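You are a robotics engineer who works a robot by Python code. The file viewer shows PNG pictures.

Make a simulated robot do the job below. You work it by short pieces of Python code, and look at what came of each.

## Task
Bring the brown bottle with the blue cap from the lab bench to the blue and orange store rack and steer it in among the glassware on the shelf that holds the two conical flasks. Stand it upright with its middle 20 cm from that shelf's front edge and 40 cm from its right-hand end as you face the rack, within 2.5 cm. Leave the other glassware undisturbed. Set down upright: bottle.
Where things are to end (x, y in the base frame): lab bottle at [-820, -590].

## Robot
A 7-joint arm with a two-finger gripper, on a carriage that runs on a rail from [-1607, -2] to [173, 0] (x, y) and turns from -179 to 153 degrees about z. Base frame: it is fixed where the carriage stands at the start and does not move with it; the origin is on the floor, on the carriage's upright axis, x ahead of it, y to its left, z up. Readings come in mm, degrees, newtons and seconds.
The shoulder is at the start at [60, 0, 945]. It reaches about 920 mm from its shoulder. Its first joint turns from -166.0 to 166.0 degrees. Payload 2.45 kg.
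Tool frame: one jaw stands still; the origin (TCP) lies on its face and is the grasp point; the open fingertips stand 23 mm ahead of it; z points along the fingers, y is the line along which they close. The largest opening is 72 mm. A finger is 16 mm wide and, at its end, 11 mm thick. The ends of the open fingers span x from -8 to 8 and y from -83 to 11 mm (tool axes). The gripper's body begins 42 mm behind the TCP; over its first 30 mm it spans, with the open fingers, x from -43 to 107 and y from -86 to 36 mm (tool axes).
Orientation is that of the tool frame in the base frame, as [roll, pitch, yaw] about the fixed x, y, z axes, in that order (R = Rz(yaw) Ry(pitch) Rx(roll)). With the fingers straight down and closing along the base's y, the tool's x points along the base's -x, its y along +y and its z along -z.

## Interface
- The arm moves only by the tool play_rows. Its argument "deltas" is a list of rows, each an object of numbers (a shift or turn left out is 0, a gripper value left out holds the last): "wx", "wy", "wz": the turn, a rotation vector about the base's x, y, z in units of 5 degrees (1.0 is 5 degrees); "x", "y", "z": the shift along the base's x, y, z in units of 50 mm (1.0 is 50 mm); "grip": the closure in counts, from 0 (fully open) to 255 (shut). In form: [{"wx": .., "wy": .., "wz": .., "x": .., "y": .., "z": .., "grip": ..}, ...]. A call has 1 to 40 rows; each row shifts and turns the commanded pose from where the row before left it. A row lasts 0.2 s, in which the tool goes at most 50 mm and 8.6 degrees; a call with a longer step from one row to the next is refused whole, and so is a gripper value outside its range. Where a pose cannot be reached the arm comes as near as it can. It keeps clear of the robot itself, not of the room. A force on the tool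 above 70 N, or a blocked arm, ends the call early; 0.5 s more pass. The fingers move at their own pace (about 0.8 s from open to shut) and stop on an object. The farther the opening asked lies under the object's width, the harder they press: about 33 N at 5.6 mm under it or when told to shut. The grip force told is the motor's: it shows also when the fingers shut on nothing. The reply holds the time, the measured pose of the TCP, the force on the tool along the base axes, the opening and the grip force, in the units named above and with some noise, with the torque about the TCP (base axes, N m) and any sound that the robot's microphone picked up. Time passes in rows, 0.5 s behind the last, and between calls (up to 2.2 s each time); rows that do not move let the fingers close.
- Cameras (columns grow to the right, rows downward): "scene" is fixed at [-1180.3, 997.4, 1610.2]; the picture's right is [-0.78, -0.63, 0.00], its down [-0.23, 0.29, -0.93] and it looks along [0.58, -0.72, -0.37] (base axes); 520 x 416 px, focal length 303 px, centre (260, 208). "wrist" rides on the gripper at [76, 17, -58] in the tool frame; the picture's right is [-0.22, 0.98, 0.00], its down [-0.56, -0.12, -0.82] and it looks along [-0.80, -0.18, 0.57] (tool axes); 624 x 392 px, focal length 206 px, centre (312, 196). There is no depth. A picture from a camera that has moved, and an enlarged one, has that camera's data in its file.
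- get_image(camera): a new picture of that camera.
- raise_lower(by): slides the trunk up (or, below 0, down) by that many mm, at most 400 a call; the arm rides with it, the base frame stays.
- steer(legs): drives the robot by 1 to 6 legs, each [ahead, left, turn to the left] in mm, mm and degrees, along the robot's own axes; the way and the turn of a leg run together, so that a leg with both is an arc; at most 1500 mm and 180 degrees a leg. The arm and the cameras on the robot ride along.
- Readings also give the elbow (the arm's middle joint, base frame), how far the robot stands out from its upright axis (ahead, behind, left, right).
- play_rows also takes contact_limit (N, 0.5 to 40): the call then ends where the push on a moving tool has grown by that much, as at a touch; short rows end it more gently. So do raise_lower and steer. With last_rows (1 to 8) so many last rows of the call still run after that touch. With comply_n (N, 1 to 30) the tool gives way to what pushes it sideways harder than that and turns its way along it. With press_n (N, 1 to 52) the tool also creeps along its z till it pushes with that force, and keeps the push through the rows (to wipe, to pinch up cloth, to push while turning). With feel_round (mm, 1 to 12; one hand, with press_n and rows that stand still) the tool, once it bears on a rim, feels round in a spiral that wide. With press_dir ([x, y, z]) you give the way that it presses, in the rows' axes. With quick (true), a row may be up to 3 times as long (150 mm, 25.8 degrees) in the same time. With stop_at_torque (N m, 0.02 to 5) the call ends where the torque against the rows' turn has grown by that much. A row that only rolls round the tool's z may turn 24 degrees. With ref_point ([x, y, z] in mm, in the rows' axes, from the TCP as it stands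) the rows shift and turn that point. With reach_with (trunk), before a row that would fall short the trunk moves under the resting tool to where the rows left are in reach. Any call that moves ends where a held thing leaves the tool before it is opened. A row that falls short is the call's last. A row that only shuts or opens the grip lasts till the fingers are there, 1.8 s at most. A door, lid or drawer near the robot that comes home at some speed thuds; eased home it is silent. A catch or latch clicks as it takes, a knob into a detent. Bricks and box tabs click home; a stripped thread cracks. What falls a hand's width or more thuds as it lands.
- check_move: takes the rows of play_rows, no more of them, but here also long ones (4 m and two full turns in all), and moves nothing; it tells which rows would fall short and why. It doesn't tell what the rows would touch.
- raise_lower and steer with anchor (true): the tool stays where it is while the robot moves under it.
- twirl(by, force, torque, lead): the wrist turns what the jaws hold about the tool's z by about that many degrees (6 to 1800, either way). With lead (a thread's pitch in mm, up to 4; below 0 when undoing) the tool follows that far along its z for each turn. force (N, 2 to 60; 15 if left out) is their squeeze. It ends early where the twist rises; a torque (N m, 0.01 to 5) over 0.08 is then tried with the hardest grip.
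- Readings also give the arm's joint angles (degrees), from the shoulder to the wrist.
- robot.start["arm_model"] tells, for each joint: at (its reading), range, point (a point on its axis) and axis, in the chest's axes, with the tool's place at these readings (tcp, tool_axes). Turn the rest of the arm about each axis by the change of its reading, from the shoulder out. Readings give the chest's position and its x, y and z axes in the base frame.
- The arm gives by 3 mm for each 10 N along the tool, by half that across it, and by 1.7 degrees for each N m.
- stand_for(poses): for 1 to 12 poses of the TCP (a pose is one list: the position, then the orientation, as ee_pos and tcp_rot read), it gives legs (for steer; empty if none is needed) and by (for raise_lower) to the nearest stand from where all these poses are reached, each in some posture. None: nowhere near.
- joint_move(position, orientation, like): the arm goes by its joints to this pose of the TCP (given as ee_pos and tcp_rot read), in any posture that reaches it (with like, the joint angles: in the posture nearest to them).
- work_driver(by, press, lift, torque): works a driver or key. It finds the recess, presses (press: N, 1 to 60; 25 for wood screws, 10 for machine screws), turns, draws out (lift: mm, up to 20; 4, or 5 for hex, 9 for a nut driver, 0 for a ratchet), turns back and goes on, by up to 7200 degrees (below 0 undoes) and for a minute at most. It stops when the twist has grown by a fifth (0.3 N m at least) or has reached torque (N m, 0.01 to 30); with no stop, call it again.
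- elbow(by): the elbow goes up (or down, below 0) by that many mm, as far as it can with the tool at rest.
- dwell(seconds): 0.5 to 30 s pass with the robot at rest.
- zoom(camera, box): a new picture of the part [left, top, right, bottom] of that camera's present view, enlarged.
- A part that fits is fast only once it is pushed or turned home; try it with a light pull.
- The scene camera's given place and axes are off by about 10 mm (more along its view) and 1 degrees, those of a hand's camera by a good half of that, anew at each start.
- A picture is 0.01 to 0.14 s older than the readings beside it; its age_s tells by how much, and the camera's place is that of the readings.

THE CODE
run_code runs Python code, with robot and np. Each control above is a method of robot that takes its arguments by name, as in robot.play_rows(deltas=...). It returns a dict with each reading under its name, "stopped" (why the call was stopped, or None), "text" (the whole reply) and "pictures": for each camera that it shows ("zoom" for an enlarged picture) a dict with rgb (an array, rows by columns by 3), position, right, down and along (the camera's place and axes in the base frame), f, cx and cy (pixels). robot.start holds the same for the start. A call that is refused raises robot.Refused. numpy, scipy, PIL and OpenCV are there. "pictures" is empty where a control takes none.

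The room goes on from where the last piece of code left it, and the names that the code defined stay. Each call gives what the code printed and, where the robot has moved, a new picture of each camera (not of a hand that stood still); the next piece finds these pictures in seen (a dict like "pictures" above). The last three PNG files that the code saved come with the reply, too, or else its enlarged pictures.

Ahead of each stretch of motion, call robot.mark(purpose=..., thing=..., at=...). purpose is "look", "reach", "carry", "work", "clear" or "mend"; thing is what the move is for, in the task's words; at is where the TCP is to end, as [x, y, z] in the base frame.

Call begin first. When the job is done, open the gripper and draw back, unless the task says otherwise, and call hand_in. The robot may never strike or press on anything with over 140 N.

Request:
begin()

```text
The code runs in /workdir/runs/start0.
clock: 0.0
ee_pos: [-290.2, -154.7, 1222.0]
tcp_rot: [180.0, 0.0, -180.0]
contact_force: [1.1, 0.8, 0.2]
torque: [-0.03, 0.0, 0.0]
finger_gap: 72.2
grasp_force: 0.1
joint angles: [129.4, 3.7, -28.9, 83.4, -36.0, 114.4, 164.1]
elbow: [7.5, -34.2, 1347.8]
trunk travel left (down, up): [-428.0, 162.0]
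robot x, y, heading: [-0.8, 0.6, 0.0]
stands out: [383.0, 1817.0, 219.0, 241.0]
chest position: [0.4, 0.2, 945.0]
chest axes: [[1.0, 0.0, 0.0], [0.0, 1.0, 0.0], [0.0, 0.0, 1.0]]
at 0 s; pictures: scene, wrist
```

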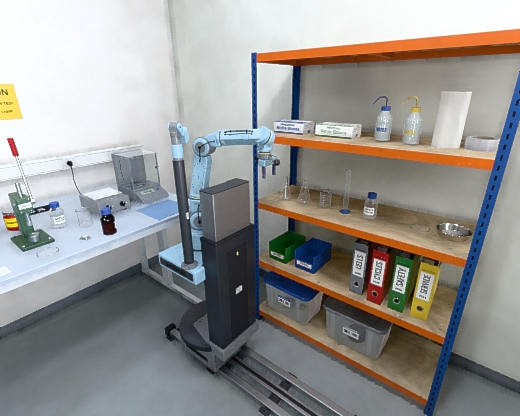

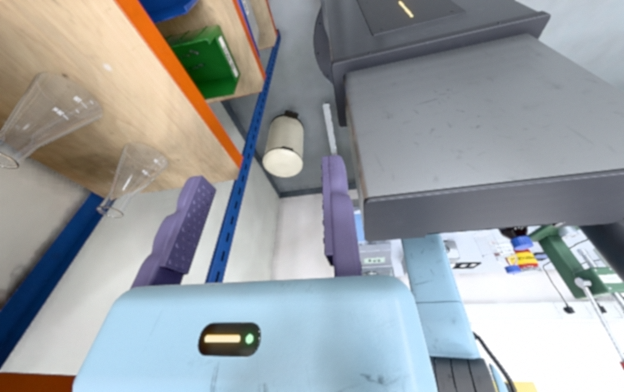

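```python
import json
s=robot.start
for k,v in s.items():
    if k!='pictures': print(k,v)
for c,p in s['pictures'].items():
    print(c,{k:v for k,v in p.items() if k!='rgb'})
from PIL import Image
def Z(cam,box,name):
    r=robot.zoom(camera=cam,box=box)
    p=r['pictures']['zoom']
    Image.fromarray(p['rgb']).save(name)
    print(name,p['rgb'].shape,{k:v for k,v in p.items() if k!='rgb'})
    return p
z1=Z('scene',[0,130,190,282],'z1.png')
z2=Z('scene',[250,140,400,260],'z2.png')
z3=Z('scene',[80,195,140,243],'z3.png')
```

```text
stopped None
text clock: 0.0
ee_pos: [-290.2, -154.7, 1222.0]
tcp_rot: [180.0, 0.0, -180.0]
contact_force: [1.1, 0.8, 0.2]
torque: [-0.03, 0.0, 0.0]
finger_gap: 72.2
grasp_force: 0.1
joint angles: [129.4, 3.7, -28.9, 83.4, -36.0, 114.4, 164.1]
elbow: [7.5, -34.2, 1347.8]
trunk travel left (down, up): [-428.0, 162.0]
robot x, y, heading: [-0.8, 0.6, 0.0]
stands out: [383.0, 1817.0, 219.0, 241.0]
chest position: [0.4, 0.2, 945.0]
chest axes: [[1.0, 0.0, 0.0], [0.0, 1.0, 0.0], [0.0, 0.0, 1.0]]
clock 0.0
ee_pos [-290.2, -154.7, 1222.0]
tcp_rot [180.0, 0.0, -180.0]
contact_force [1.1, 0.8, 0.2]
torque [-0.03, 0.0, 0.0]
finger_gap 72.2
grasp_force 0.1
joint angles [129.4, 3.7, -28.9, 83.4, -36.0, 114.4, 164.1]
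elbow [7.5, -34.2, 1347.8]
trunk travel left (down, up) [-428.0, 162.0]
robot x, y, heading [-0.8, 0.6, 0.0]
stands out [383.0, 1817.0, 219.0, 241.0]
chest position [0.4, 0.2, 945.0]
chest axes [[1.0, 0.0, 0.0], [0.0, 1.0, 0.0], [0.0, 0.0, 1.0]]
arm_model {'at': [129.36, 3.68, -28.9, 83.35, -36.03, 114.39, 164.08], 'range': [[-164.0, 164.0], [-84.0, 118.0], [-147.0, 147.0], [2.0, 147.0], [-164.0, 164.0], [-164.0, 164.0], [-172.0, 172.0]], 'point': [[60.0, 0.0, -168.4], [60.0, 0.0, 0.0], [55.0, -6.0, 121.5], [8.0, -34.3, 402.9], [-85.6, -73.1, 447.3], [-289.7, -155.2, 460.4], [-289.7, -155.2, 390.4]], 'axis': [[0.0, 0.0, -1.0], [0.7732, -0.6342, 0.0], [-0.0407, -0.0496, 0.9979], [0.371, -0.9281, -0.031], [-0.9262, -0.3722, 0.0597], [-0.2376, -0.8328, -0.5001], [-0.0001, -0.0001, -1.0]], 'slides': [False, False, False, False, False, False, False], 'tcp': [-289.7, -155.2, 278.8], 'tool_axes': [[-1.0, 0.0001, 0.0001], [0.0001, 1.0, -0.0001], [-0.0001, -0.0001, -1.0]]}
scene {'position': array([-1180.3,   997.4,  1610.2]), 'right': array([-0.7782, -0.6281,  0.    ]), 'down': array([-0.2326,  0.2881, -0.9289]), 'along': array([ 0.5834, -0.7228, -0.3703]), 'f': 303.2, 'cx': 260.0, 'cy': 208.0, 'age_s': 0.032}
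wrist {'position': array([-365.3, -138.8, 1283.3]), 'right': array([ 2.165e-01,  9.763e-01, -6.000e-04]), 'down': array([ 0.5602, -0.1237,  0.819 ]), 'along': array([ 0.7996, -0.1776, -0.5737]), 'f': 206.5, 'cx': 312.0, 'cy': 196.0, 'age_s': 0.033}
z1.png (416, 520, 3) {'position': array([-1180.3,   997.4,  1610.2]), 'right': array([-0.7782, -0.6281,  0.    ]), 'down': array([-0.2326,  0.2881, -0.9289]), 'along': array([ 0.5834, -0.7228, -0.3703]), 'f': 829.9, 'cx': 711.6, 'cy': 213.5, 'age_s': 0.032}
z2.png (416, 520, 3) {'position': array([-1180.3,   997.4,  1610.2]), 'right': array([-0.7782, -0.6281,  0.    ]), 'down': array([-0.2326,  0.2881, -0.9289]), 'along': array([ 0.5834, -0.7228, -0.3703]), 'f': 1051.2, 'cx': 34.7, 'cy': 235.7, 'age_s': 0.032}
z3.png (416, 520, 3) {'position': array([-1180.3,   997.4,  1610.2]), 'right': array([-0.7782, -0.6281,  0.    ]), 'down': array([-0.2326,  0.2881, -0.9289]), 'along': array([ 0.5834, -0.7228, -0.3703]), 'f': 2627.9, 'cx': 1560.0, 'cy': 112.7, 'age_s': 0.032}
at 0 s; pictures: z1.png, z2.png, z3.png
```

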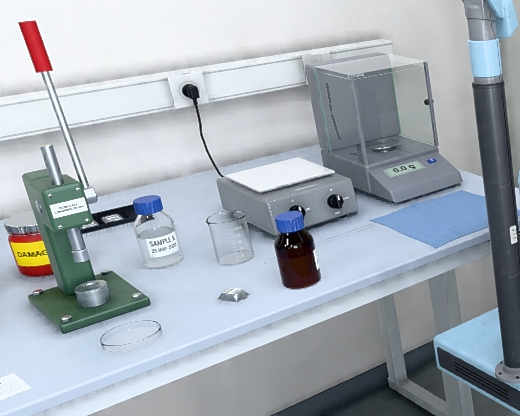

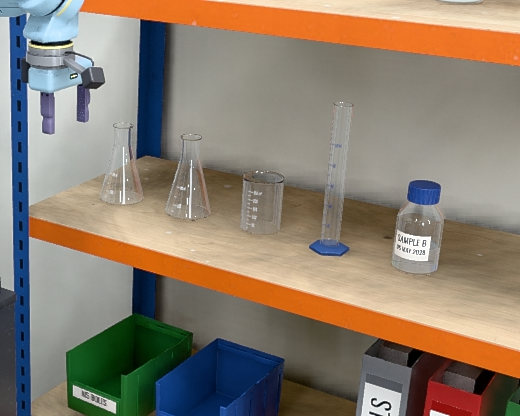

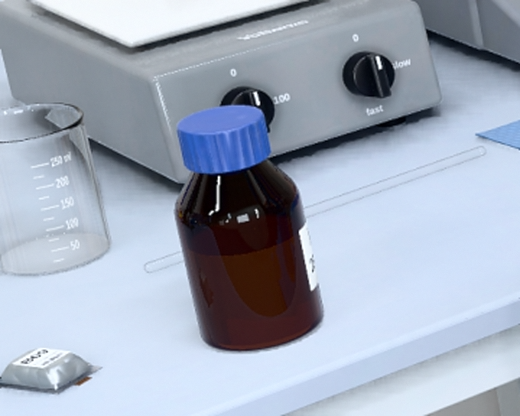

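```python
z4=Z('scene',[340,150,500,278],'z4.png')
z5=Z('scene',[230,20,520,252],'z5.png')
z6=Z('scene',[140,100,300,228],'z6.png')
```

```text
z4.png (416, 520, 3) {'position': array([-1180.3,   997.4,  1610.2]), 'right': array([-0.7782, -0.6281,  0.    ]), 'down': array([-0.2326,  0.2881, -0.9289]), 'along': array([ 0.5834, -0.7228, -0.3703]), 'f': 985.5, 'cx': -260.0, 'cy': 188.5, 'age_s': 0.032}
z5.png (416, 520, 3) {'position': array([-1180.3,   997.4,  1610.2]), 'right': array([-0.7782, -0.6281,  0.    ]), 'down': array([-0.2326,  0.2881, -0.9289]), 'along': array([ 0.5834, -0.7228, -0.3703]), 'f': 543.7, 'cx': 53.8, 'cy': 337.1, 'age_s': 0.032}
z6.png (416, 520, 3) {'position': array([-1180.3,   997.4,  1610.2]), 'right': array([-0.7782, -0.6281,  0.    ]), 'down': array([-0.2326,  0.2881, -0.9289]), 'along': array([ 0.5834, -0.7228, -0.3703]), 'f': 985.5, 'cx': 390.0, 'cy': 351.0, 'age_s': 0.032}
at 0 s; pictures: z4.png, z5.png, z6.png
```

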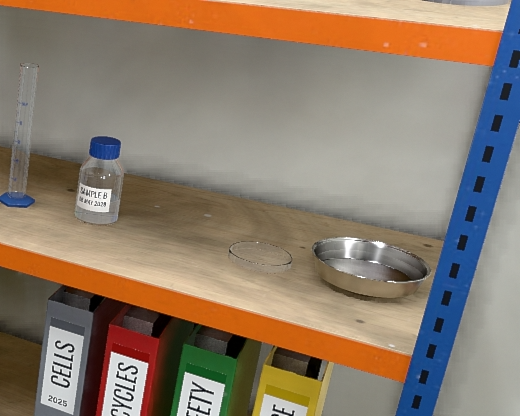

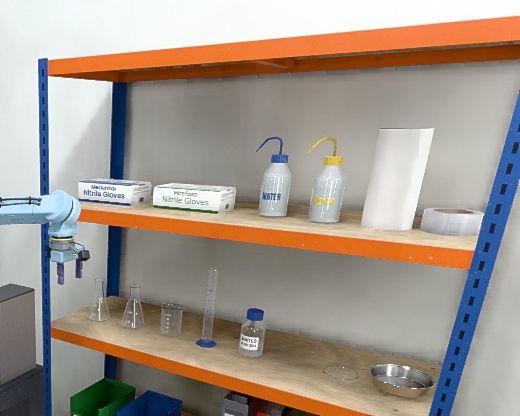

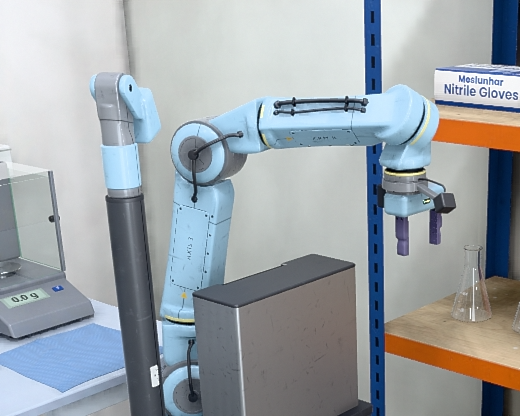

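```python
z7=Z('scene',[120,220,320,380],'z7.png')
z8=Z('scene',[280,224,520,416],'z8.png')
r=robot.get_image(camera='wrist'); w0=r['pictures']['wrist']
Image.fromarray(w0['rgb']).resize((1248,784),Image.LANCZOS).save('w0.png')
```

```text
z7.png (416, 520, 3) {'position': array([-1180.3,   997.4,  1610.2]), 'right': array([-0.7782, -0.6281,  0.    ]), 'down': array([-0.2326,  0.2881, -0.9289]), 'along': array([ 0.5834, -0.7228, -0.3703]), 'f': 788.4, 'cx': 364.0, 'cy': -31.2, 'age_s': 0.032}
z8.png (416, 520, 3) {'position': array([-1180.3,   997.4,  1610.2]), 'right': array([-0.7782, -0.6281,  0.    ]), 'down': array([-0.2326,  0.2881, -0.9289]), 'along': array([ 0.5834, -0.7228, -0.3703]), 'f': 657.0, 'cx': -43.3, 'cy': -34.7, 'age_s': 0.032}
at 0 s; pictures: z7.png, z8.png, w0.png
```

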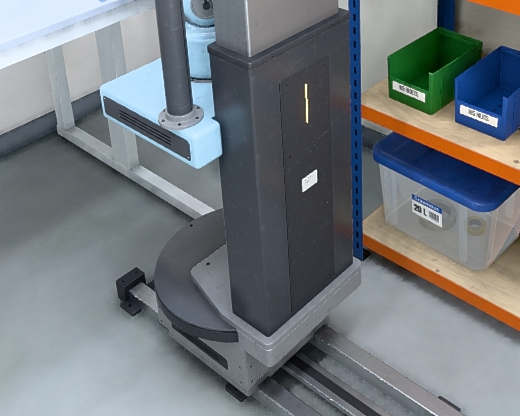

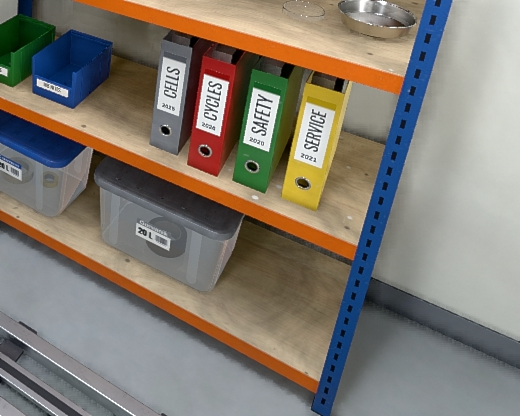

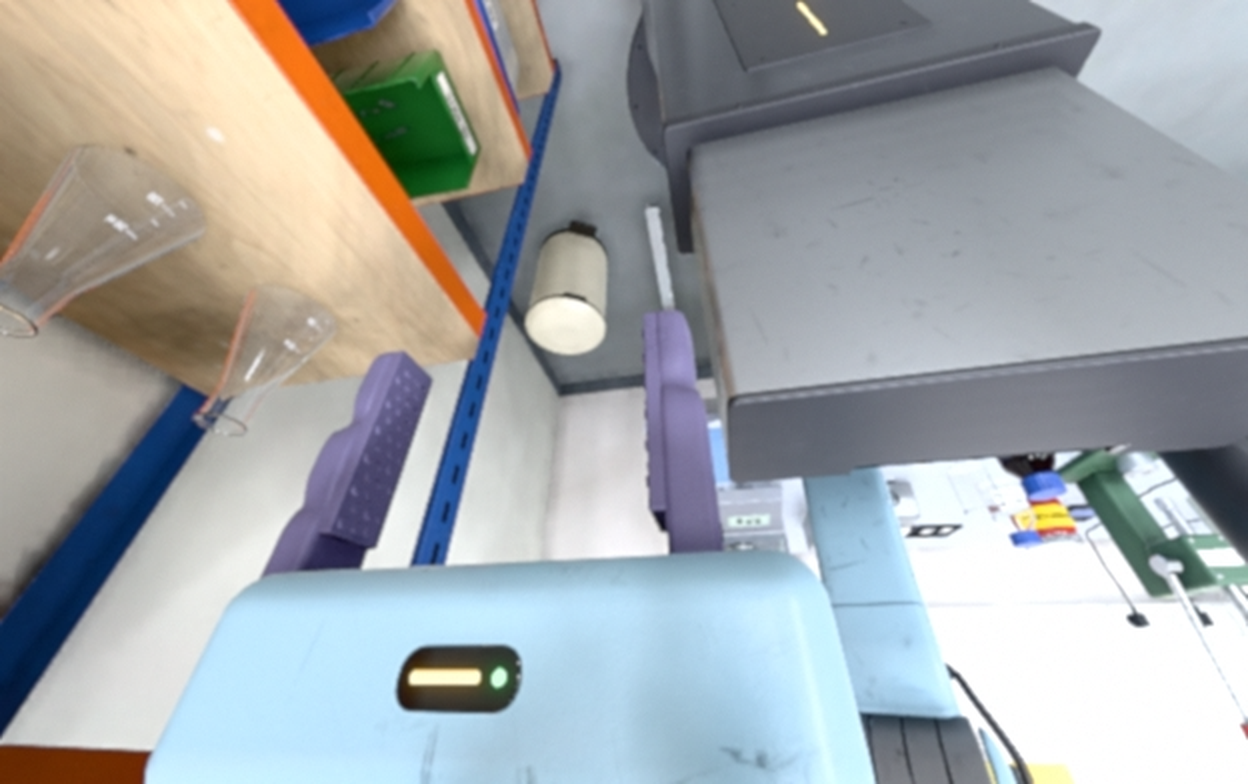

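```python
def Z(cam,box,name):
    r=robot.zoom(camera=cam,box=box)
    p=r['pictures']['zoom']
    Image.fromarray(p['rgb']).save(name)
    return p
def ray(p,u,v):
    d=np.array(p['along'])+np.array(p['right'])*(u-p['cx'])/p['f']+np.array(p['down'])*(v-p['cy'])/p['f']
    return np.array(p['position'],float),d/np.linalg.norm(d)
def hit(p,u,v,ax,val):
    o,d=ray(p,u,v); t=(val-o[ax])/d[ax]; return o+t*d
def tri(*obs):
    A=np.zeros((3,3));b=np.zeros(3);R=[]
    for p,u,v in obs:
        o,d=ray(p,u,v);M=np.eye(3)-np.outer(d,d);A+=M;b+=M@o;R.append((o,M))
    x=np.linalg.solve(A,b)
    return x.round(1),[round(float(np.linalg.norm(M@(x-o))),1) for o,M in R]
def proj(p,X):
    d=np.array(X,float)-p['position'];z=d@p['along']
    return np.array([p['cx']+p['f']*(d@p['right'])/z,p['cy']+p['f']*(d@p['down'])/z])
np.set_printoptions(suppress=True,precision=1)
wa=Z('wrist',[480,210,580,273],'wa.png')
wb=Z('wrist',[0,50,270,220],'wb.png')
wc=Z('wrist',[220,0,360,88],'wc.png')
print(wa['rgb'].shape)
```

```text
(392, 624, 3)
at 0 s; pictures: wa.png, wb.png, wc.png
```

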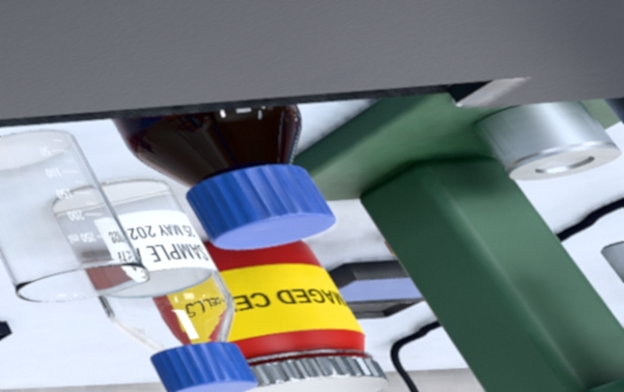

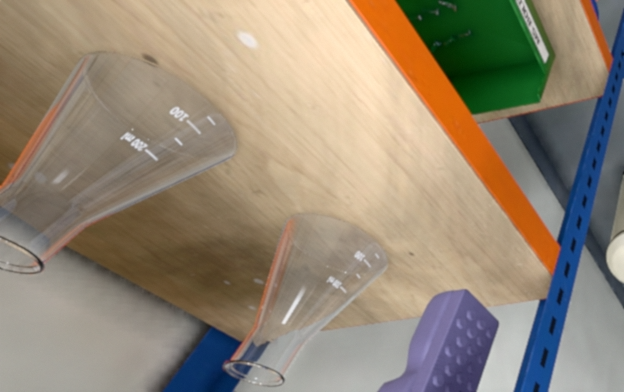

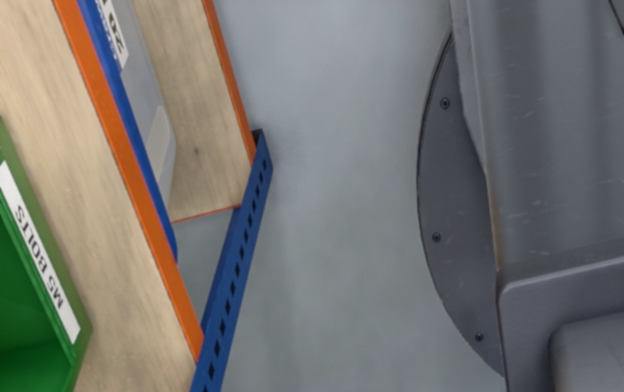

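```python
print('cap top',tri((z3,220,120),(wa,272,227)))
print('flask1 mouth',tri((z2,122.5,125),(wb,254,372)))
print('flask2 mouth',tri((z2,191,137),(wb,5,253)))
print('shelf corner top',tri((z2,29,216),(wb,550,275)))
print('shelf corner bot',tri((z2,29,236),(wb,560,247)))
print('post foot right',hit(z8,322,414,2,0), 'left',hit(z7,362,260,2,0), hit(wc,262,130,2,0))
for y in (-370,-390,-410):
    print(y,[hit(z2,29,216,1,y),hit(z2,519,352,1,y),hit(z4,411,356,1,y)])
    print('   upper bottom',[hit(z2,85,13,1,y),hit(z2,519,65,1,y),hit(z4,495,65,1,y)])
```

```text
cap top (array([ 365.5,  364.5, 1034.6]), [12.0, 12.0])
flask1 mouth (array([-108. , -599.1, 1073.3]), [3.8, 3.8])
flask2 mouth (array([-258.8, -592.5, 1079.5]), [3.0, 3.0])
shelf corner top (array([ -30.3, -405.2,  928.1]), [3.9, 3.9])
shelf corner bot (array([ -35.3, -398.5,  891.7]), [4.0, 4.0])
post foot right [-1193.4  -405.4     0. ] left [ -53.  -390.3    0. ] [ -40.9 -382.7    0. ]
-370 [array([ -63.5, -370. ,  944.4]), array([-902.5, -370. ,  950.3]), array([-1162.9,  -370. ,   954.5])]
   upper bottom [array([-179.9, -370. , 1318.7]), array([-841.2, -370. , 1326.8]), array([-1162.3,  -370. ,  1330.2])]
-390 [array([ -47.1, -390. ,  934.7]), array([-898.5, -390. ,  940.7]), array([-1162.7,  -390. ,   944.9])]
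   upper bottom [array([-165.3, -390. , 1314.4]), array([-836.2, -390. , 1322.7]), array([-1162. ,  -390. ,  1326.1])]
-410 [array([ -30.8, -410. ,  925. ]), array([-894.4, -410. ,  931. ]), array([-1162.4,  -410. ,   935.3])]
   upper bottom [array([-150.6, -410. , 1310.2]), array([-831.2, -410. , 1318.5]), array([-1161.7,  -410. ,  1322.1])]
at 0 s; pictures: none, as the robot has not moved
```

```python
za=Z('scene',[245,145,295,185],'za.png')
from scipy.spatial.transform import Rotation as Rot
def Rm(rpy): return Rot.from_euler('xyz',rpy,degrees=True).as_matrix()
T=np.array(s['ee_pos']);R0=Rm(s['tcp_rot'])
for q in ([0,5.5,23],[0,-77.5,23]):
    print(q,proj(za,T+R0@np.array(q)),proj(w0,T+R0@np.array(q))*2)
print('elbow',proj(z6,s['elbow']))
zb=Z('scene',[340,180,440,260],'zb.png')
print('target',proj(zb,[-820,-590,935]))
r=robot.check_move(deltas=[{'x':1},{'x':1,'y':-.5}])
print({k:v for k,v in r.items() if k!='pictures'})
```

```text
[0, 5.5, 23] [213.8 328.5] [647.1 295.8]
[0, -77.5, 23] [317.  292.8] [376.6 341.1]
elbow [212.6 139.4]
target [286.9 230. ]
{'stopped': None, 'text': 'every row is in reach', 'every row is in reach': ''}
at 0 s; pictures: scene, wrist, za.png, zb.png
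```

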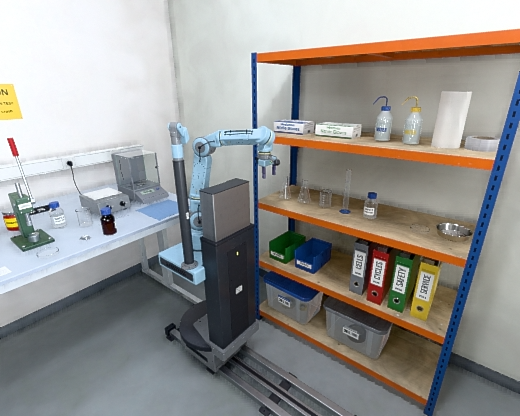

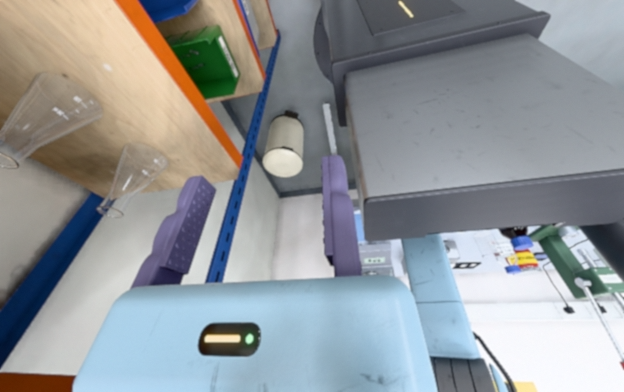

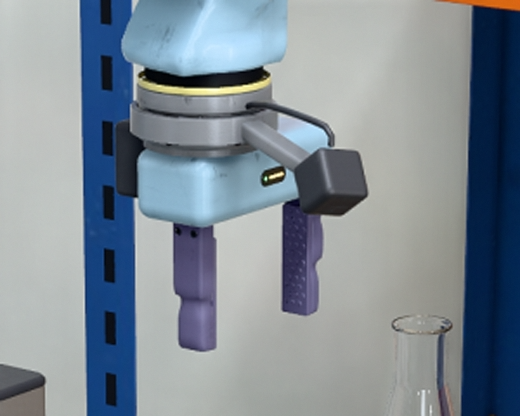

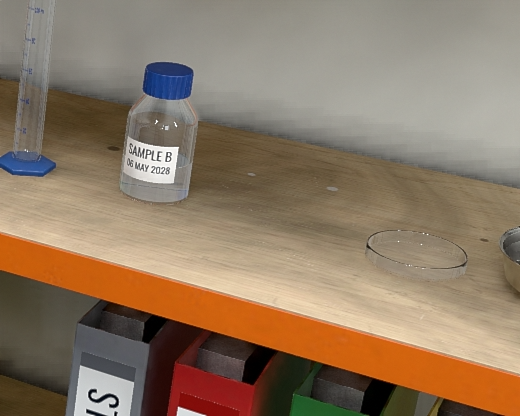

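```python
for zt in (880,900,920):
    print('bench z',zt)
    print(' bottle base',hit(z3,263,325,2,zt),' edge',hit(z1,130,390,2,zt),hit(z1,488,232,2,zt))
    print(' beaker',hit(z1,235,256,2,zt),'sampleA',hit(z1,162,258,2,zt),'sachet',hit(z1,234,296,2,zt),'petri',hit(z1,131,340,2,zt))
    print(' rod',hit(z3,146,267,2,zt),hit(z3,484,152,2,zt),'hotplate',hit(z1,275,238,2,zt),hit(z1,357,214,2,zt),'balance',hit(z1,395,203,2,zt),hit(z1,462,184,2,zt))
    print(' press',hit(z1,63,333,2,zt),hit(z1,151,304,2,zt))
print('shelf things',hit(zb,155,188,2,935),hit(zb,416,262,2,935),hit(zb,27,166,2,935),hit(z4,370,283,2,935))
# column top
print('col corner (rear right)',tri((z6,355,264),(w0,732/2,400/2)))
print('col corner (front right)',tri((z6,314,254),(w0,730/2,478/2)))
for zt in (1130,1150):
    print([hit(z6,u,v,2,zt) for u,v in ((355,264),(314,254),(192,292),(235,306))])
print('mast',tri((z6,139,400),(w0,1215/2,490/2)))
am=s['arm_model']
q0=np.array(am['at']);P=np.array(am['point']);A=np.array(am['axis']);A/=np.linalg.norm(A,axis=1)[:,None]
RNG=np.array(am['range'])
def fk(q,full=False):
    R=np.eye(3);t=np.zeros(3);pts=[];axs=[]
    for i in range(7):
        pts.append(R@P[i]+t);axs.append(R@A[i])
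        Ri=Rot.from_rotvec(A[i]*np.radians(q[i]-q0[i])).as_matrix()
        t=t+R@(P[i]-Ri@P[i]);R=R@Ri
    p=R@np.array(am['tcp'])+t;Rt=R@np.array(am['tool_axes']).T
    return (p,Rt,np.array(pts),np.array(axs)) if full else (p,Rt)
np.set_printoptions(suppress=True,precision=2)
for x in fk(np.zeros(7),True): print(x)
```

```text
bench z 880
 bottle base [375.2 358.7 880. ]  edge [207.6 712.8 880. ] [291.1 -24.4 880. ]
 beaker [599.3 390.5 880. ] sampleA [707.8 490.9 880. ] sachet [410.9 472.3 880. ] petri [377.9 655.8 880. ]
 rod [518.6 365.  880. ] [527.5 120.6 880. ] hotplate [629.8 292.7 880. ] [622.8 103.  880. ] balance [618.4   5.9 880. ] [ 607.3 -180.6  880. ]
 press [497.4 721.5 880. ] [497.7 583.8 880. ]
bench z 900
 bottle base [332.6 376.2 900. ]  edge [169.5 720.6 900. ] [250.8   3.6 900. ]
 beaker [550.5 407.1 900. ] sampleA [656.1 504.8 900. ] sachet [367.3 486.7 900. ] petri [335.3 665.2 900. ]
 rod [472.1 382.4 900. ] [480.7 144.6 900. ] hotplate [580.3 312.  900. ] [573.4 127.5 900. ] balance [569.2  33.1 900. ] [ 558.4 -148.4  900. ]
 press [451.4 729.1 900. ] [451.7 595.2 900. ]
bench z 920
 bottle base [290.  393.7 920. ]  edge [131.5 728.4 920. ] [210.5  31.6 920. ]
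 beaker [501.8 423.7 920. ] sampleA [604.4 518.7 920. ] sachet [323.7 501.1 920. ] petri [292.6 674.5 920. ]
 rod [425.6 399.7 920. ] [434.  168.6 920. ] hotplate [530.7 331.3 920. ] [524. 152. 920.] balance [519.9  60.3 920. ] [ 509.4 -116.1  920. ]
 press [405.5 736.6 920. ] [405.8 606.5 920. ]
shelf things [-675.8 -612.6  935. ] [-940.9 -591.8  935. ] [-541.4 -584.2  935. ] [-1086.8  -614.6   935. ]
col corner (rear right) (array([-199.8, -124.9, 1169.4]), [6.3, 6.3])
col corner (front right) (array([-112.1, -126.3, 1170.7]), [7.0, 7.0])
[array([-128.3, -211.7, 1130. ]), array([ -33. , -212.6, 1130. ]), array([ -30.2,   60.7, 1130. ]), array([-131.1,   64.2, 1130. ])]
[array([-172.1, -161.4, 1150. ]), array([ -80.7, -162.2, 1150. ]), array([ -78.1,   99.7, 1150. ]), array([-174.8,  103.1, 1150. ])]
mast (array([ -51.1,  206.7, 1097.4]), [87.1, 87.1])
[ 59.98   0.03 911.66]
[[ 1. -0.  0.]
 [ 0.  1. -0.]
 [-0.  0.  1.]]
[[  60.      0.   -168.4 ]
 [  60.      0.      0.  ]
 [  60.     -0.06  121.75]
 [  98.23    0.04  405.89]
 [  59.94   -0.05  509.68]
 [  59.95    0.03  730.06]
 [  59.97    0.02  800.06]]
[[ 0.    0.   -1.  ]
 [-0.    1.    0.  ]
 [-0.   -0.    1.  ]
 [ 0.    1.    0.  ]
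 [ 0.   -0.    1.  ]
 [ 0.    0.87  0.5 ]
 [ 0.   -0.    1.  ]]
at 0 s; pictures: none, as the robot has not moved
```

```python
print('platform',hit(z7,101,88,1,219),hit(z7,195,137,1,219))
zp=hit(z7,101,88,1,219)[2]
print('mast base',hit(z7,180,118,2,zp))
from scipy.interpolate import CubicSpline, PchipInterpolator
def ori(psi,tau):
    p,t=np.radians(psi),np.radians(tau)
    z=np.array([np.cos(t)*np.cos(p),np.cos(t)*np.sin(p),-np.sin(t)]);x=np.array([np.sin(t)*np.cos(p),np.sin(t)*np.sin(p),np.cos(t)])
    return np.column_stack([x,np.cross(z,x),z])
def ik(q,p,R,chest):
    q=np.array(q,float)
    for it in range(60):
        pp,RR,pts,axs=fk(q,True)
        e=np.r_[(p-chest-pp)/300,Rot.from_matrix(R@RR.T).as_rotvec()]
        if np.linalg.norm(e)<1e-4:break
        J=np.array([np.r_[np.cross(a,pp-o)/300,a] for o,a in zip(pts,axs)]).T
        dq=J.T@np.linalg.solve(J@J.T+1e-3*np.eye(6),e)
        q=np.clip(q+np.degrees(dq),RNG[:,0],RNG[:,1])
    return q,np.linalg.norm(e)
def rows_from(p0,Ra,poses,grip=None):
    out=[];p=np.array(p0,float);R=Ra
    for pn,Rn in poses:
        d=(np.array(pn)-p)/50;w=np.degrees(Rot.from_matrix(Rn@R.T).as_rotvec())/5
        row=dict(x=float(d[0]),y=float(d[1]),z=float(d[2]),wx=float(w[0]),wy=float(w[1]),wz=float(w[2]))
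        if grip is not None: row['grip']=grip
        out.append(row);p=np.array(pn);R=Rn
    return out
def stats(rows):
    return max(50*np.linalg.norm([r['x'],r['y'],r['z']]) for r in rows),max(5*np.linalg.norm([r['wx'],r['wy'],r['wz']]) for r in rows)
def ease(n,a=0.15):
    t=(np.arange(n)+.5)/n;v=np.minimum(1,np.minimum(t,1-t)/a);return np.cumsum(v)/v.sum()
def path(W,S,n,a=0.15):
    f=CubicSpline(S,np.array(W,float),bc_type='natural')
    return [(w[:3],ori(w[3],w[4])) for w in f(ease(n,a))]
HB=np.array([[x,y,z] for x in(-43,30) for y in(-86,40) for z in(-42,-90)]+[[107,y,z] for y in(-5,45) for z in(-42,-95)]+[[0,11,23],[0,-83,23]])
def sim(q,poses,chest,every=2):
    for i,(p,R) in enumerate(poses):
        q,e=ik(q,p,R,chest);pts=fk(q,True)[2]+chest;H=p+HB@R.T
        if i%every==every-1 or i==len(poses)-1: print(i,p.round(),q.round(),'e%.3f'%e,'elb',pts[3].round(),'wr',pts[5].round(),'H ymin %.0f xmax %.0f zmin %.0f zmax %.0f'%(H[:,1].min(),H[:,0].max(),H[:,2].min(),H[:,2].max()))
    return q
np.set_printoptions(suppress=True,precision=1,linewidth=200)
W=[[-290.2,-154.7,1222,-180,90],[-150,-212,1220,-115,90],[50,-245,1200,-45,82],[260,-165,1185,10,66],[350,10,1175,48,46],[350,150,1150,70,32]]
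poses=path(W,[0,.22,.46,.68,.87,1],40,.12)
rows=rows_from(T,R0,poses);print(stats(rows))
qq=sim(q0,poses,np.array([0,0,945.]))
print(robot.check_move(deltas=rows)['text'])
```

```text
platform [158.41 219.   763.81] [-144.91  219.    770.06]
mast base [-62.81 188.83 763.81]
(np.float64(30.910604388916113), np.float64(8.489249956086734))
1 [-283. -158. 1222.] [129.   3. -28.  85. -36. 114. 162.] e0.000 elb [  12.  -31. 1349.] wr [-283. -158. 1404.] H ymin -246 xmax -235 zmin 1199 zmax 1317
3 [-262. -167. 1222.] [127.   0. -26.  87. -37. 114. 156.] e0.000 elb [  24.  -20. 1351.] wr [-263. -168. 1404.] H ymin -258 xmax -199 zmin 1199 zmax 1317
5 [-228. -182. 1223.] [123.  -3. -23.  90. -39. 114. 146.] e0.000 elb [  39.   -4. 1352.] wr [-229. -183. 1404.] H ymin -272 xmax -148 zmin 1200 zmax 1317
7 [-191. -197. 1222.] [120.  -6. -19.  93. -39. 113. 137.] e0.000 elb [  52.   12. 1352.] wr [-192. -198. 1404.] H ymin -279 xmax -99 zmin 1199 zmax 1316
9 [-153. -211. 1220.] [116.  -9. -16.  97. -39. 113. 128.] e0.000 elb [  62.   29. 1352.] wr [-153. -211. 1402.] H ymin -309 xmax -57 zmin 1197 zmax 1315
11 [-111. -225. 1217.] [111. -12. -13. 100. -38. 111. 120.] e0.000 elb [  69.   46. 1350.] wr [-111. -222. 1398.] H ymin -330 xmax -19 zmin 1194 zmax 1314
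13 [ -67. -236. 1212.] [106. -14.  -9. 103. -36. 109. 112.] e0.000 elb [  72.   63. 1348.] wr [ -68. -228. 1394.] H ymin -346 xmax 22 zmin 1189 zmax 1312
15 [ -18. -244. 1207.] [101. -17.  -6. 106. -32. 106. 105.] e0.000 elb [  72.   78. 1345.] wr [ -24. -231. 1388.] H ymin -356 xmax 71 zmin 1184 zmax 1310
17 [  34. -246. 1202.] [ 96. -18.  -3. 108. -28. 103.  99.] e0.000 elb [  68.   92. 1342.] wr [  19. -229. 1382.] H ymin -352 xmax 115 zmin 1179 zmax 1309
19 [  90. -240. 1196.] [ 90. -20.   1. 110. -22. 101.  93.] e0.000 elb [  61.  102. 1340.] wr [  63. -222. 1375.] H ymin -333 xmax 173 zmin 1174 zmax 1309
21 [ 147. -227. 1192.] [ 85. -21.   4. 112. -16.  98.  88.] e0.000 elb [  52.  108. 1338.] wr [ 106. -212. 1368.] H ymin -300 xmax 237 zmin 1169 zmax 1310
23 [ 203. -204. 1188.] [ 79. -21.   8. 114. -10.  96.  82.] e0.000 elb [  43.  110. 1337.] wr [ 146. -199. 1361.] H ymin -257 xmax 291 zmin 1166 zmax 1312
25 [ 252. -172. 1185.] [ 73. -21.  11. 115.  -2.  95.  77.] e0.000 elb [  34.  110. 1337.] wr [ 182. -181. 1352.] H ymin -221 xmax 340 zmin 1164 zmax 1315
27 [ 293. -129. 1184.] [ 68. -21.  13. 116.   5.  94.  72.] e0.000 elb [  25.  109. 1336.] wr [ 212. -159. 1343.] H ymin -194 xmax 378 zmin 1164 zmax 1318
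29 [ 324.  -77. 1182.] [ 62. -22.  16. 118.  13.  93.  66.] e0.000 elb [  15.  108. 1336.] wr [ 236. -132. 1331.] H ymin -157 xmax 402 zmin 1163 zmax 1321
31 [ 344.  -21. 1178.] [ 57. -22.  19. 121.  21.  93.  61.] e0.000 elb [   6.  107. 1335.] wr [ 257. -101. 1316.] H ymin -112 xmax 414 zmin 1161 zmax 1320
33 [ 353.   39. 1171.] [ 52. -22.  23. 124.  29.  93.  55.] e0.000 elb [  -3.  104. 1334.] wr [ 273.  -67. 1295.] H ymin -61 xmax 414 zmin 1155 zmax 1314
35 [ 353.   99. 1160.] [ 47. -22.  27. 128.  38.  92.  50.] e0.000 elb [  -7.   99. 1335.] wr [ 286.  -30. 1270.] H ymin -7 xmax 407 zmin 1147 zmax 1303
37 [ 351.  137. 1153.] [ 45. -21.  31. 130.  44.  91.  46.] e0.000 elb [  -6.   93. 1336.] wr [ 294.   -4. 1252.] H ymin 31 xmax 401 zmin 1140 zmax 1294
39 [ 350.  150. 1150.] [ 44. -20.  33. 130.  46.  90.  45.] e0.000 elb [  -4.   90. 1337.] wr [ 297.    5. 1246.] H ymin 43 xmax 399 zmin 1136 zmax 1291
every row is in reach
at 0 s; pictures: scene, wrist
```

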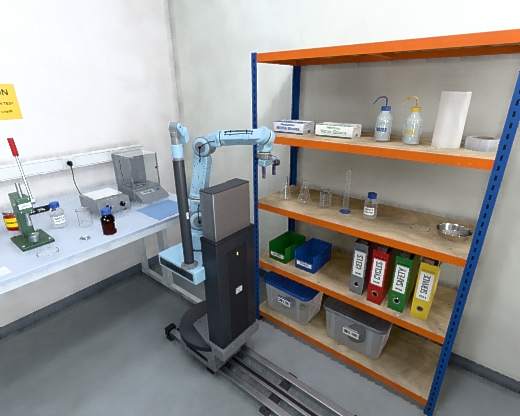

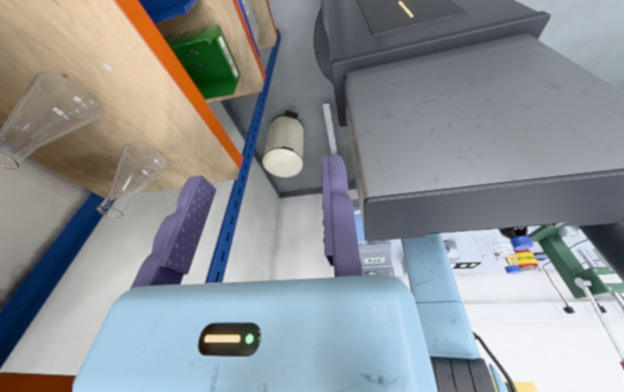

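```python
W=[[-290.2,-154.7,1222,-180,90],[-150,-203,1220,-125,90],[30,-232,1205,-68,86],[240,-230,1190,-15,72],[390,-70,1170,38,52],[398,95,1145,68,36],[368,205,1108,80,30]]
poses=path(W,[0,.19,.38,.57,.77,.91,1],40,.10)
rows=rows_from(T,R0,poses);print(stats(rows))
qq=sim(q0,poses,np.array([0,0,945.]))
print(robot.check_move(deltas=rows)['text'])
```

```text
(np.float64(36.382571327580635), np.float64(8.423266245434904))
1 [-281. -159. 1222.] [128.   2. -28.  85. -36. 114. 162.] e0.000 elb [  14.  -29. 1349.] wr [-281. -159. 1404.] H ymin -246 xmax -232 zmin 1199 zmax 1317
3 [-251. -170. 1222.] [126.  -1. -25.  88. -38. 113. 156.] e0.000 elb [  30.  -14. 1351.] wr [-252. -170. 1404.] H ymin -261 xmax -187 zmin 1199 zmax 1317
5 [-211. -185. 1222.] [122.  -5. -21.  92. -39. 113. 148.] e0.000 elb [  48.    6. 1352.] wr [-212. -185. 1404.] H ymin -274 xmax -129 zmin 1199 zmax 1317
7 [-169. -198. 1221.] [118.  -9. -18.  96. -40. 113. 140.] e0.000 elb [  61.   27. 1352.] wr [-169. -198. 1403.] H ymin -281 xmax -76 zmin 1198 zmax 1316
9 [-123. -209. 1218.] [113. -12. -14. 100. -40. 112. 132.] e0.000 elb [  71.   49. 1350.] wr [-123. -208. 1400.] H ymin -308 xmax -27 zmin 1195 zmax 1314
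11 [ -73. -218. 1214.] [108. -16.  -9. 103. -38. 111. 125.] e0.000 elb [  77.   71. 1346.] wr [ -72. -215. 1396.] H ymin -324 xmax 19 zmin 1191 zmax 1311
13 [ -19. -225. 1209.] [103. -18.  -5. 106. -36. 109. 119.] e0.000 elb [  77.   89. 1342.] wr [ -20. -219. 1391.] H ymin -336 xmax 70 zmin 1186 zmax 1308
15 [  40. -233. 1204.] [ 97. -20.   0. 108. -31. 106. 115.] e0.000 elb [  72.  100. 1340.] wr [  34. -221. 1385.] H ymin -346 xmax 129 zmin 1181 zmax 1307
17 [ 101. -241. 1200.] [ 91. -20.   5. 109. -25. 101. 111.] e0.000 elb [  65.  101. 1340.] wr [  85. -222. 1380.] H ymin -346 xmax 182 zmin 1177 zmax 1308
19 [ 164. -243. 1196.] [ 85. -19.   9. 110. -18.  96. 107.] e0.000 elb [  59.   94. 1342.] wr [ 133. -222. 1373.] H ymin -334 xmax 246 zmin 1173 zmax 1311
21 [ 225. -235. 1191.] [ 80. -17.  12. 110. -10.  91. 102.] e0.000 elb [  53.   84. 1344.] wr [ 175. -218. 1365.] H ymin -307 xmax 312 zmin 1169 zmax 1313
23 [ 281. -210. 1186.] [ 74. -16.  15. 110.  -3.  87.  95.] e0.000 elb [  49.   75. 1345.] wr [ 214. -206. 1355.] H ymin -261 xmax 365 zmin 1165 zmax 1314
25 [ 329. -171. 1181.] [ 68. -15.  17. 112.   5.  85.  86.] e0.000 elb [  45.   68. 1347.] wr [ 248. -187. 1343.] H ymin -226 xmax 413 zmin 1160 zmax 1314
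27 [ 367. -120. 1175.] [ 62. -14.  20. 113.  13.  84.  78.] e0.000 elb [  42.   61. 1348.] wr [ 279. -163. 1328.] H ymin -193 xmax 448 zmin 1156 zmax 1313
29 [ 393.  -61. 1169.] [ 56. -13.  22. 115.  21.  84.  68.] e0.000 elb [  41.   54. 1349.] wr [ 305. -135. 1310.] H ymin -150 xmax 465 zmin 1151 zmax 1310
31 [ 404.    3. 1162.] [ 51. -12.  24. 118.  28.  85.  58.] e0.000 elb [  42.   47. 1350.] wr [ 326. -101. 1289.] H ymin -97 xmax 467 zmin 1146 zmax 1305
33 [ 402.   69. 1151.] [ 45. -11.  28. 122.  36.  86.  51.] e0.000 elb [  43.   43. 1350.] wr [ 340.  -60. 1263.] H ymin -36 xmax 457 zmin 1137 zmax 1294
35 [ 388.  137. 1132.] [ 40. -10.  33. 126.  45.  83.  45.] e0.000 elb [  44.   41. 1350.] wr [ 344.   -8. 1232.] H ymin 31 xmax 438 zmin 1120 zmax 1274
37 [ 373.  188. 1114.] [ 37.  -9.  39. 130.  52.  78.  43.] e0.000 elb [  49.   39. 1351.] wr [ 342.   35. 1207.] H ymin 83 xmax 421 zmin 1099 zmax 1255
39 [ 368.  205. 1108.] [ 35.  -8.  41. 131.  55.  76.  42.] e0.000 elb [  52.   36. 1351.] wr [ 341.   50. 1199.] H ymin 100 xmax 415 zmin 1092 zmax 1248
every row is in reach
at 0 s; pictures: scene, wrist
```

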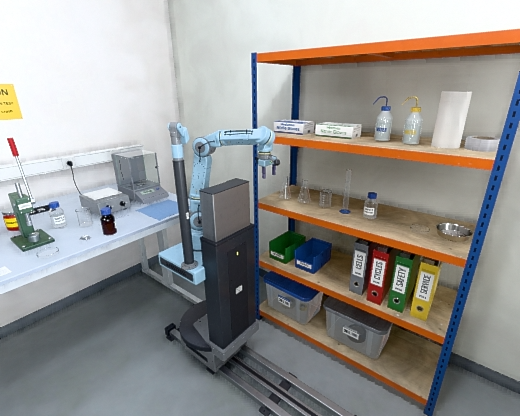

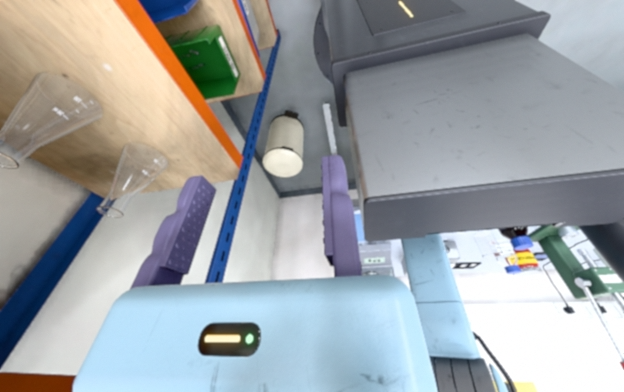

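```python
def show(r):
    print({k:r[k] for k in r if k not in('pictures','text','chest axes')})
robot.mark(purpose='reach',thing='brown bottle with the blue cap',at=[368,205,1108])
r1=robot.play_rows(deltas=rows);show(r1)
cmd=poses[-1]
```

```text
{'stopped': None, 'clock': 8.4, 'ee_pos': [368.2, 203.5, 1108.8], 'tcp_rot': [179.9, -60.2, 80.0], 'contact_force': [-0.3, -0.1, 0.1], 'torque': [-0.01, 0.05, 0.03], 'finger_gap': 72.2, 'grasp_force': 0.1, 'joint angles': [33.1, -7.6, 38.9, 130.6, 54.7, 75.9, 41.9], 'elbow': [54.3, 31.2, 1350.3], "joints allow a turn about the tool's z of": [190.0, -210.0], 'trunk travel left (down, up)': [-428.0, 162.0], 'robot x, y, heading': [-0.8, 0.6, 0.0], 'stands out': [402.0, 1817.0, 241.0, 219.0], 'chest position': [0.4, 0.3, 945.5]}
at 8 s; pictures: scene, wrist
```

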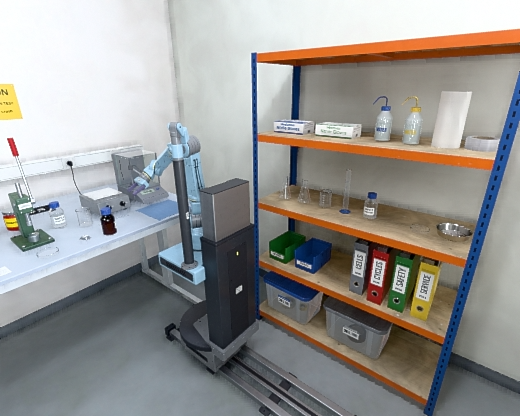

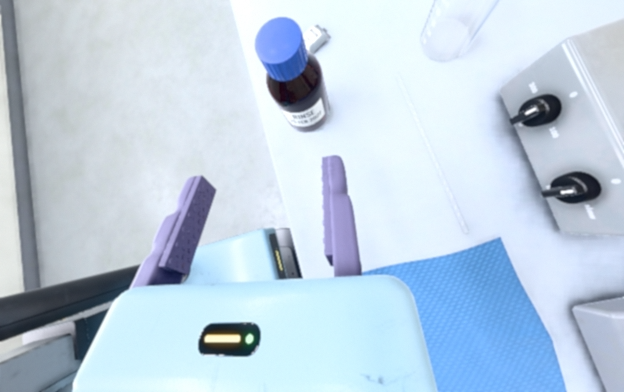

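```python
w1=seen['wrist'];print({k:v for k,v in w1.items() if k!='rgb'})
w1a=Z('wrist',[200,5,410,137],'w1a.png')
w1b=Z('wrist',[150,145,370,283],'w1b.png')
s1a=Z('scene',[90,170,170,234],'s1a.png')
```

```text
{'position': array([ 382. ,  187.7, 1205.4]), 'right': array([ 0.9, -0.3, -0.2]), 'down': array([-0.3, -1. , -0.1]), 'along': array([-0.2,  0.1, -1. ]), 'f': 206.5, 'cx': 312.0, 'cy': 196.0, 'age_s': 0.021}
at 8 s; pictures: w1a.png, w1b.png, s1a.png
```

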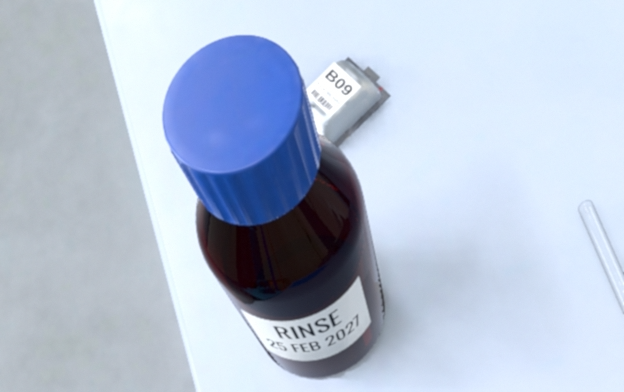

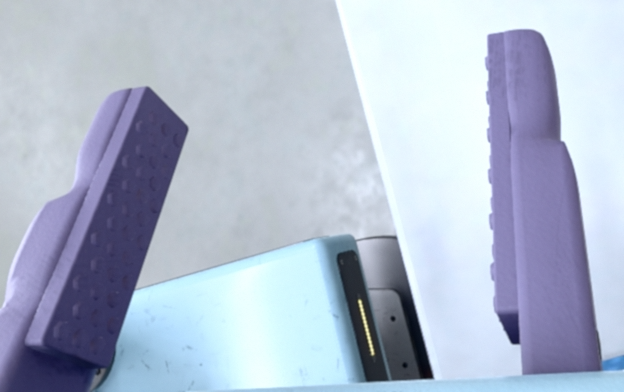

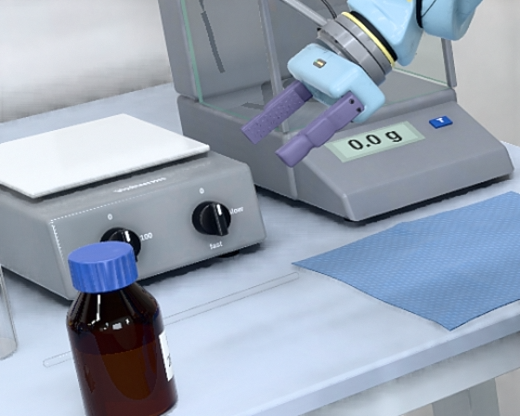

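```python
from scipy.optimize import least_squares
def pose(r): return np.array(r['ee_pos'],float),Rm(r['tcp_rot'])
P0=pose(s);P1=pose(r1)
for p,PP in((w0,P0),(w1,P1),(w1b,P1)):
    print(PP[1].T@(p['position']-PP[0]),[np.round(PP[1].T@p[k],3).tolist() for k in('right','down','along')])
def camR(p): return np.column_stack([p['right'],p['down'],p['along']])
CT=P1[1].T@camR(w1); CP=np.array([76,17,-58.])
def isw(p): return np.linalg.norm(p['position']-z1['position'])>1
def cor(p,x):
    d=x[6:12] if isw(p) else x[:6]
    C=camR(p);C2=C@Rot.from_rotvec(np.radians(d[3:])).as_matrix()
    return dict(position=p['position']+C@d[:3],right=C2[:,0],down=C2[:,1],along=C2[:,2],f=p['f'],cx=p['cx'],cy=p['cy'])
def toolpt(p,q): # tool point in the base frame, by the nominal wrist camera pose
    Rt=camR(p)@CT.T; return p['position']+Rt@(np.array(q,float)-CP)
known=[(w1b,147,86,toolpt(w1b,[8,-72.5,23]),3),(w1b,188,128,toolpt(w1b,[-8,-72.5,23]),3),(w1b,488,35,toolpt(w1b,[8,0.5,23]),3),
 (za,197,347,toolpt(w0,[0,5.5,23]),4),(za,299,312,toolpt(w0,[0,-77.5,23]),4),(s1a,247,133,toolpt(w1,[0,5.5,23]),2),(s1a,284,159,toolpt(w1,[0,-77.5,23]),2)]
ties={'cap':[(z3,220,120,2),(wa,272,227,3),(w1a,232,106,2)],
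'fl1':[(z2,122.5,125,1),(wb,254,372,2)],'fl2':[(z2,191,137,1),(wb,5,253,5)],
'rod1':[(z3,146,267,2),(w1a,585,203,2)],'rod2':[(z3,484,152,2),(w1,465,233,1)],
'cloth':[(s1a,292,263,2),(w1,500.5,237,1)],'shc':[(z2,29,216,3),(wb,550,275,5)],
'col':[(z6,355,264,2),(w0,366,200,3)]}
def BA():
    names=list(ties)
    X0=np.concatenate([tri(*[o[:3] for o in ties[n]])[0] for n in names])
    def res(x):
        o=list(x[:12]/np.array([10,10,15,.7,.7,.7,5,5,6,.5,.5,.5]))
        for p,u,v,X,sg in known:o+=list((proj(cor(p,x),X)-[u,v])/sg)
        for i,n in enumerate(names):
            for p,u,v,sg in ties[n]:o+=list((proj(cor(p,x),x[12+3*i:15+3*i])-[u,v])/sg)
        return np.array(o)
    f=least_squares(res,np.r_[np.zeros(12),X0])
    sd=np.sqrt(np.diag(np.linalg.inv(f.jac.T@f.jac)))
    print('cam',f.x[:12].round(2).tolist(),'cost',f.cost,'max',abs(f.fun).max())
    for i,n in enumerate(names):print(n,f.x[12+3*i:15+3*i],sd[12+3*i:15+3*i])
    return f.x[:12],{n:f.x[12+3*i:15+3*i] for i,n in enumerate(names)}
cal,PT=BA()
import cv2
def capmask(p):
    im=p['rgb'].astype(int);return ((im[...,2]-im[...,0]>55)&(im[...,2]-im[...,1]>45))
def overlay(p,c,rings,name,k=2):
    im=cv2.resize(p['rgb'],None,fx=k,fy=k,interpolation=cv2.INTER_CUBIC).copy();pc=cor(p,cal)
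    for rad,z in rings:
        pts=np.array([proj(pc,[c[0]+rad*np.cos(a),c[1]+rad*np.sin(a),z]) for a in np.linspace(0,2*np.pi,60)])*k
        cv2.polylines(im,[pts.round().astype(np.int32)],True,(0,255,0),1)
    Image.fromarray(im).save(name)
c=PT['cap'];zb_=PT['cloth'][2]
rg=[(23.5,c[2]),(23.5,c[2]-24),(34,zb_+3),(34,zb_+80)]
overlay(w1a,c,rg,'o1.png');overlay(z3,c,rg,'o2.png')
```

```text
[ 75.1  15.9 -61.3] [[-0.217, 0.976, 0.001], [-0.56, -0.124, -0.819], [-0.8, -0.178, 0.574]]
[ 77.3  16.4 -59.4] [[-0.218, 0.976, 0.0], [-0.559, -0.125, -0.82], [-0.8, -0.179, 0.573]]
[ 77.3  16.4 -59.4] [[-0.218, 0.976, 0.0], [-0.559, -0.125, -0.82], [-0.8, -0.179, 0.573]]
cam [5.9, -6.3, -21.13, 0.14, 0.01, 0.36, -6.51, -5.38, -7.05, -0.06, 0.16, -0.55] cost 6.158089246919808 max 1.408907141281141
cap [ 360.   367.  1040.6] [1.  1.4 1.2]
fl1 [-142.8 -558.2 1098.7] [13.9 23.5  9.5]
fl2 [-266.9 -594.3 1088.4] [ 4.5 11.3  4.7]
rod1 [502.5 373.1 904.2] [1.7 1.4 1.9]
rod2 [514.8 127.  902.1] [2.2 1.4 3. ]
cloth [553.2 111.2 901.4] [2.8 1.7 3.8]
shc [ -49.7 -396.5  945.6] [13.  12.7 11. ]
col [-209.9 -128.2 1176.9] [4.4 2.6 3.1]
at 8 s; pictures: o1.png, o2.png
```

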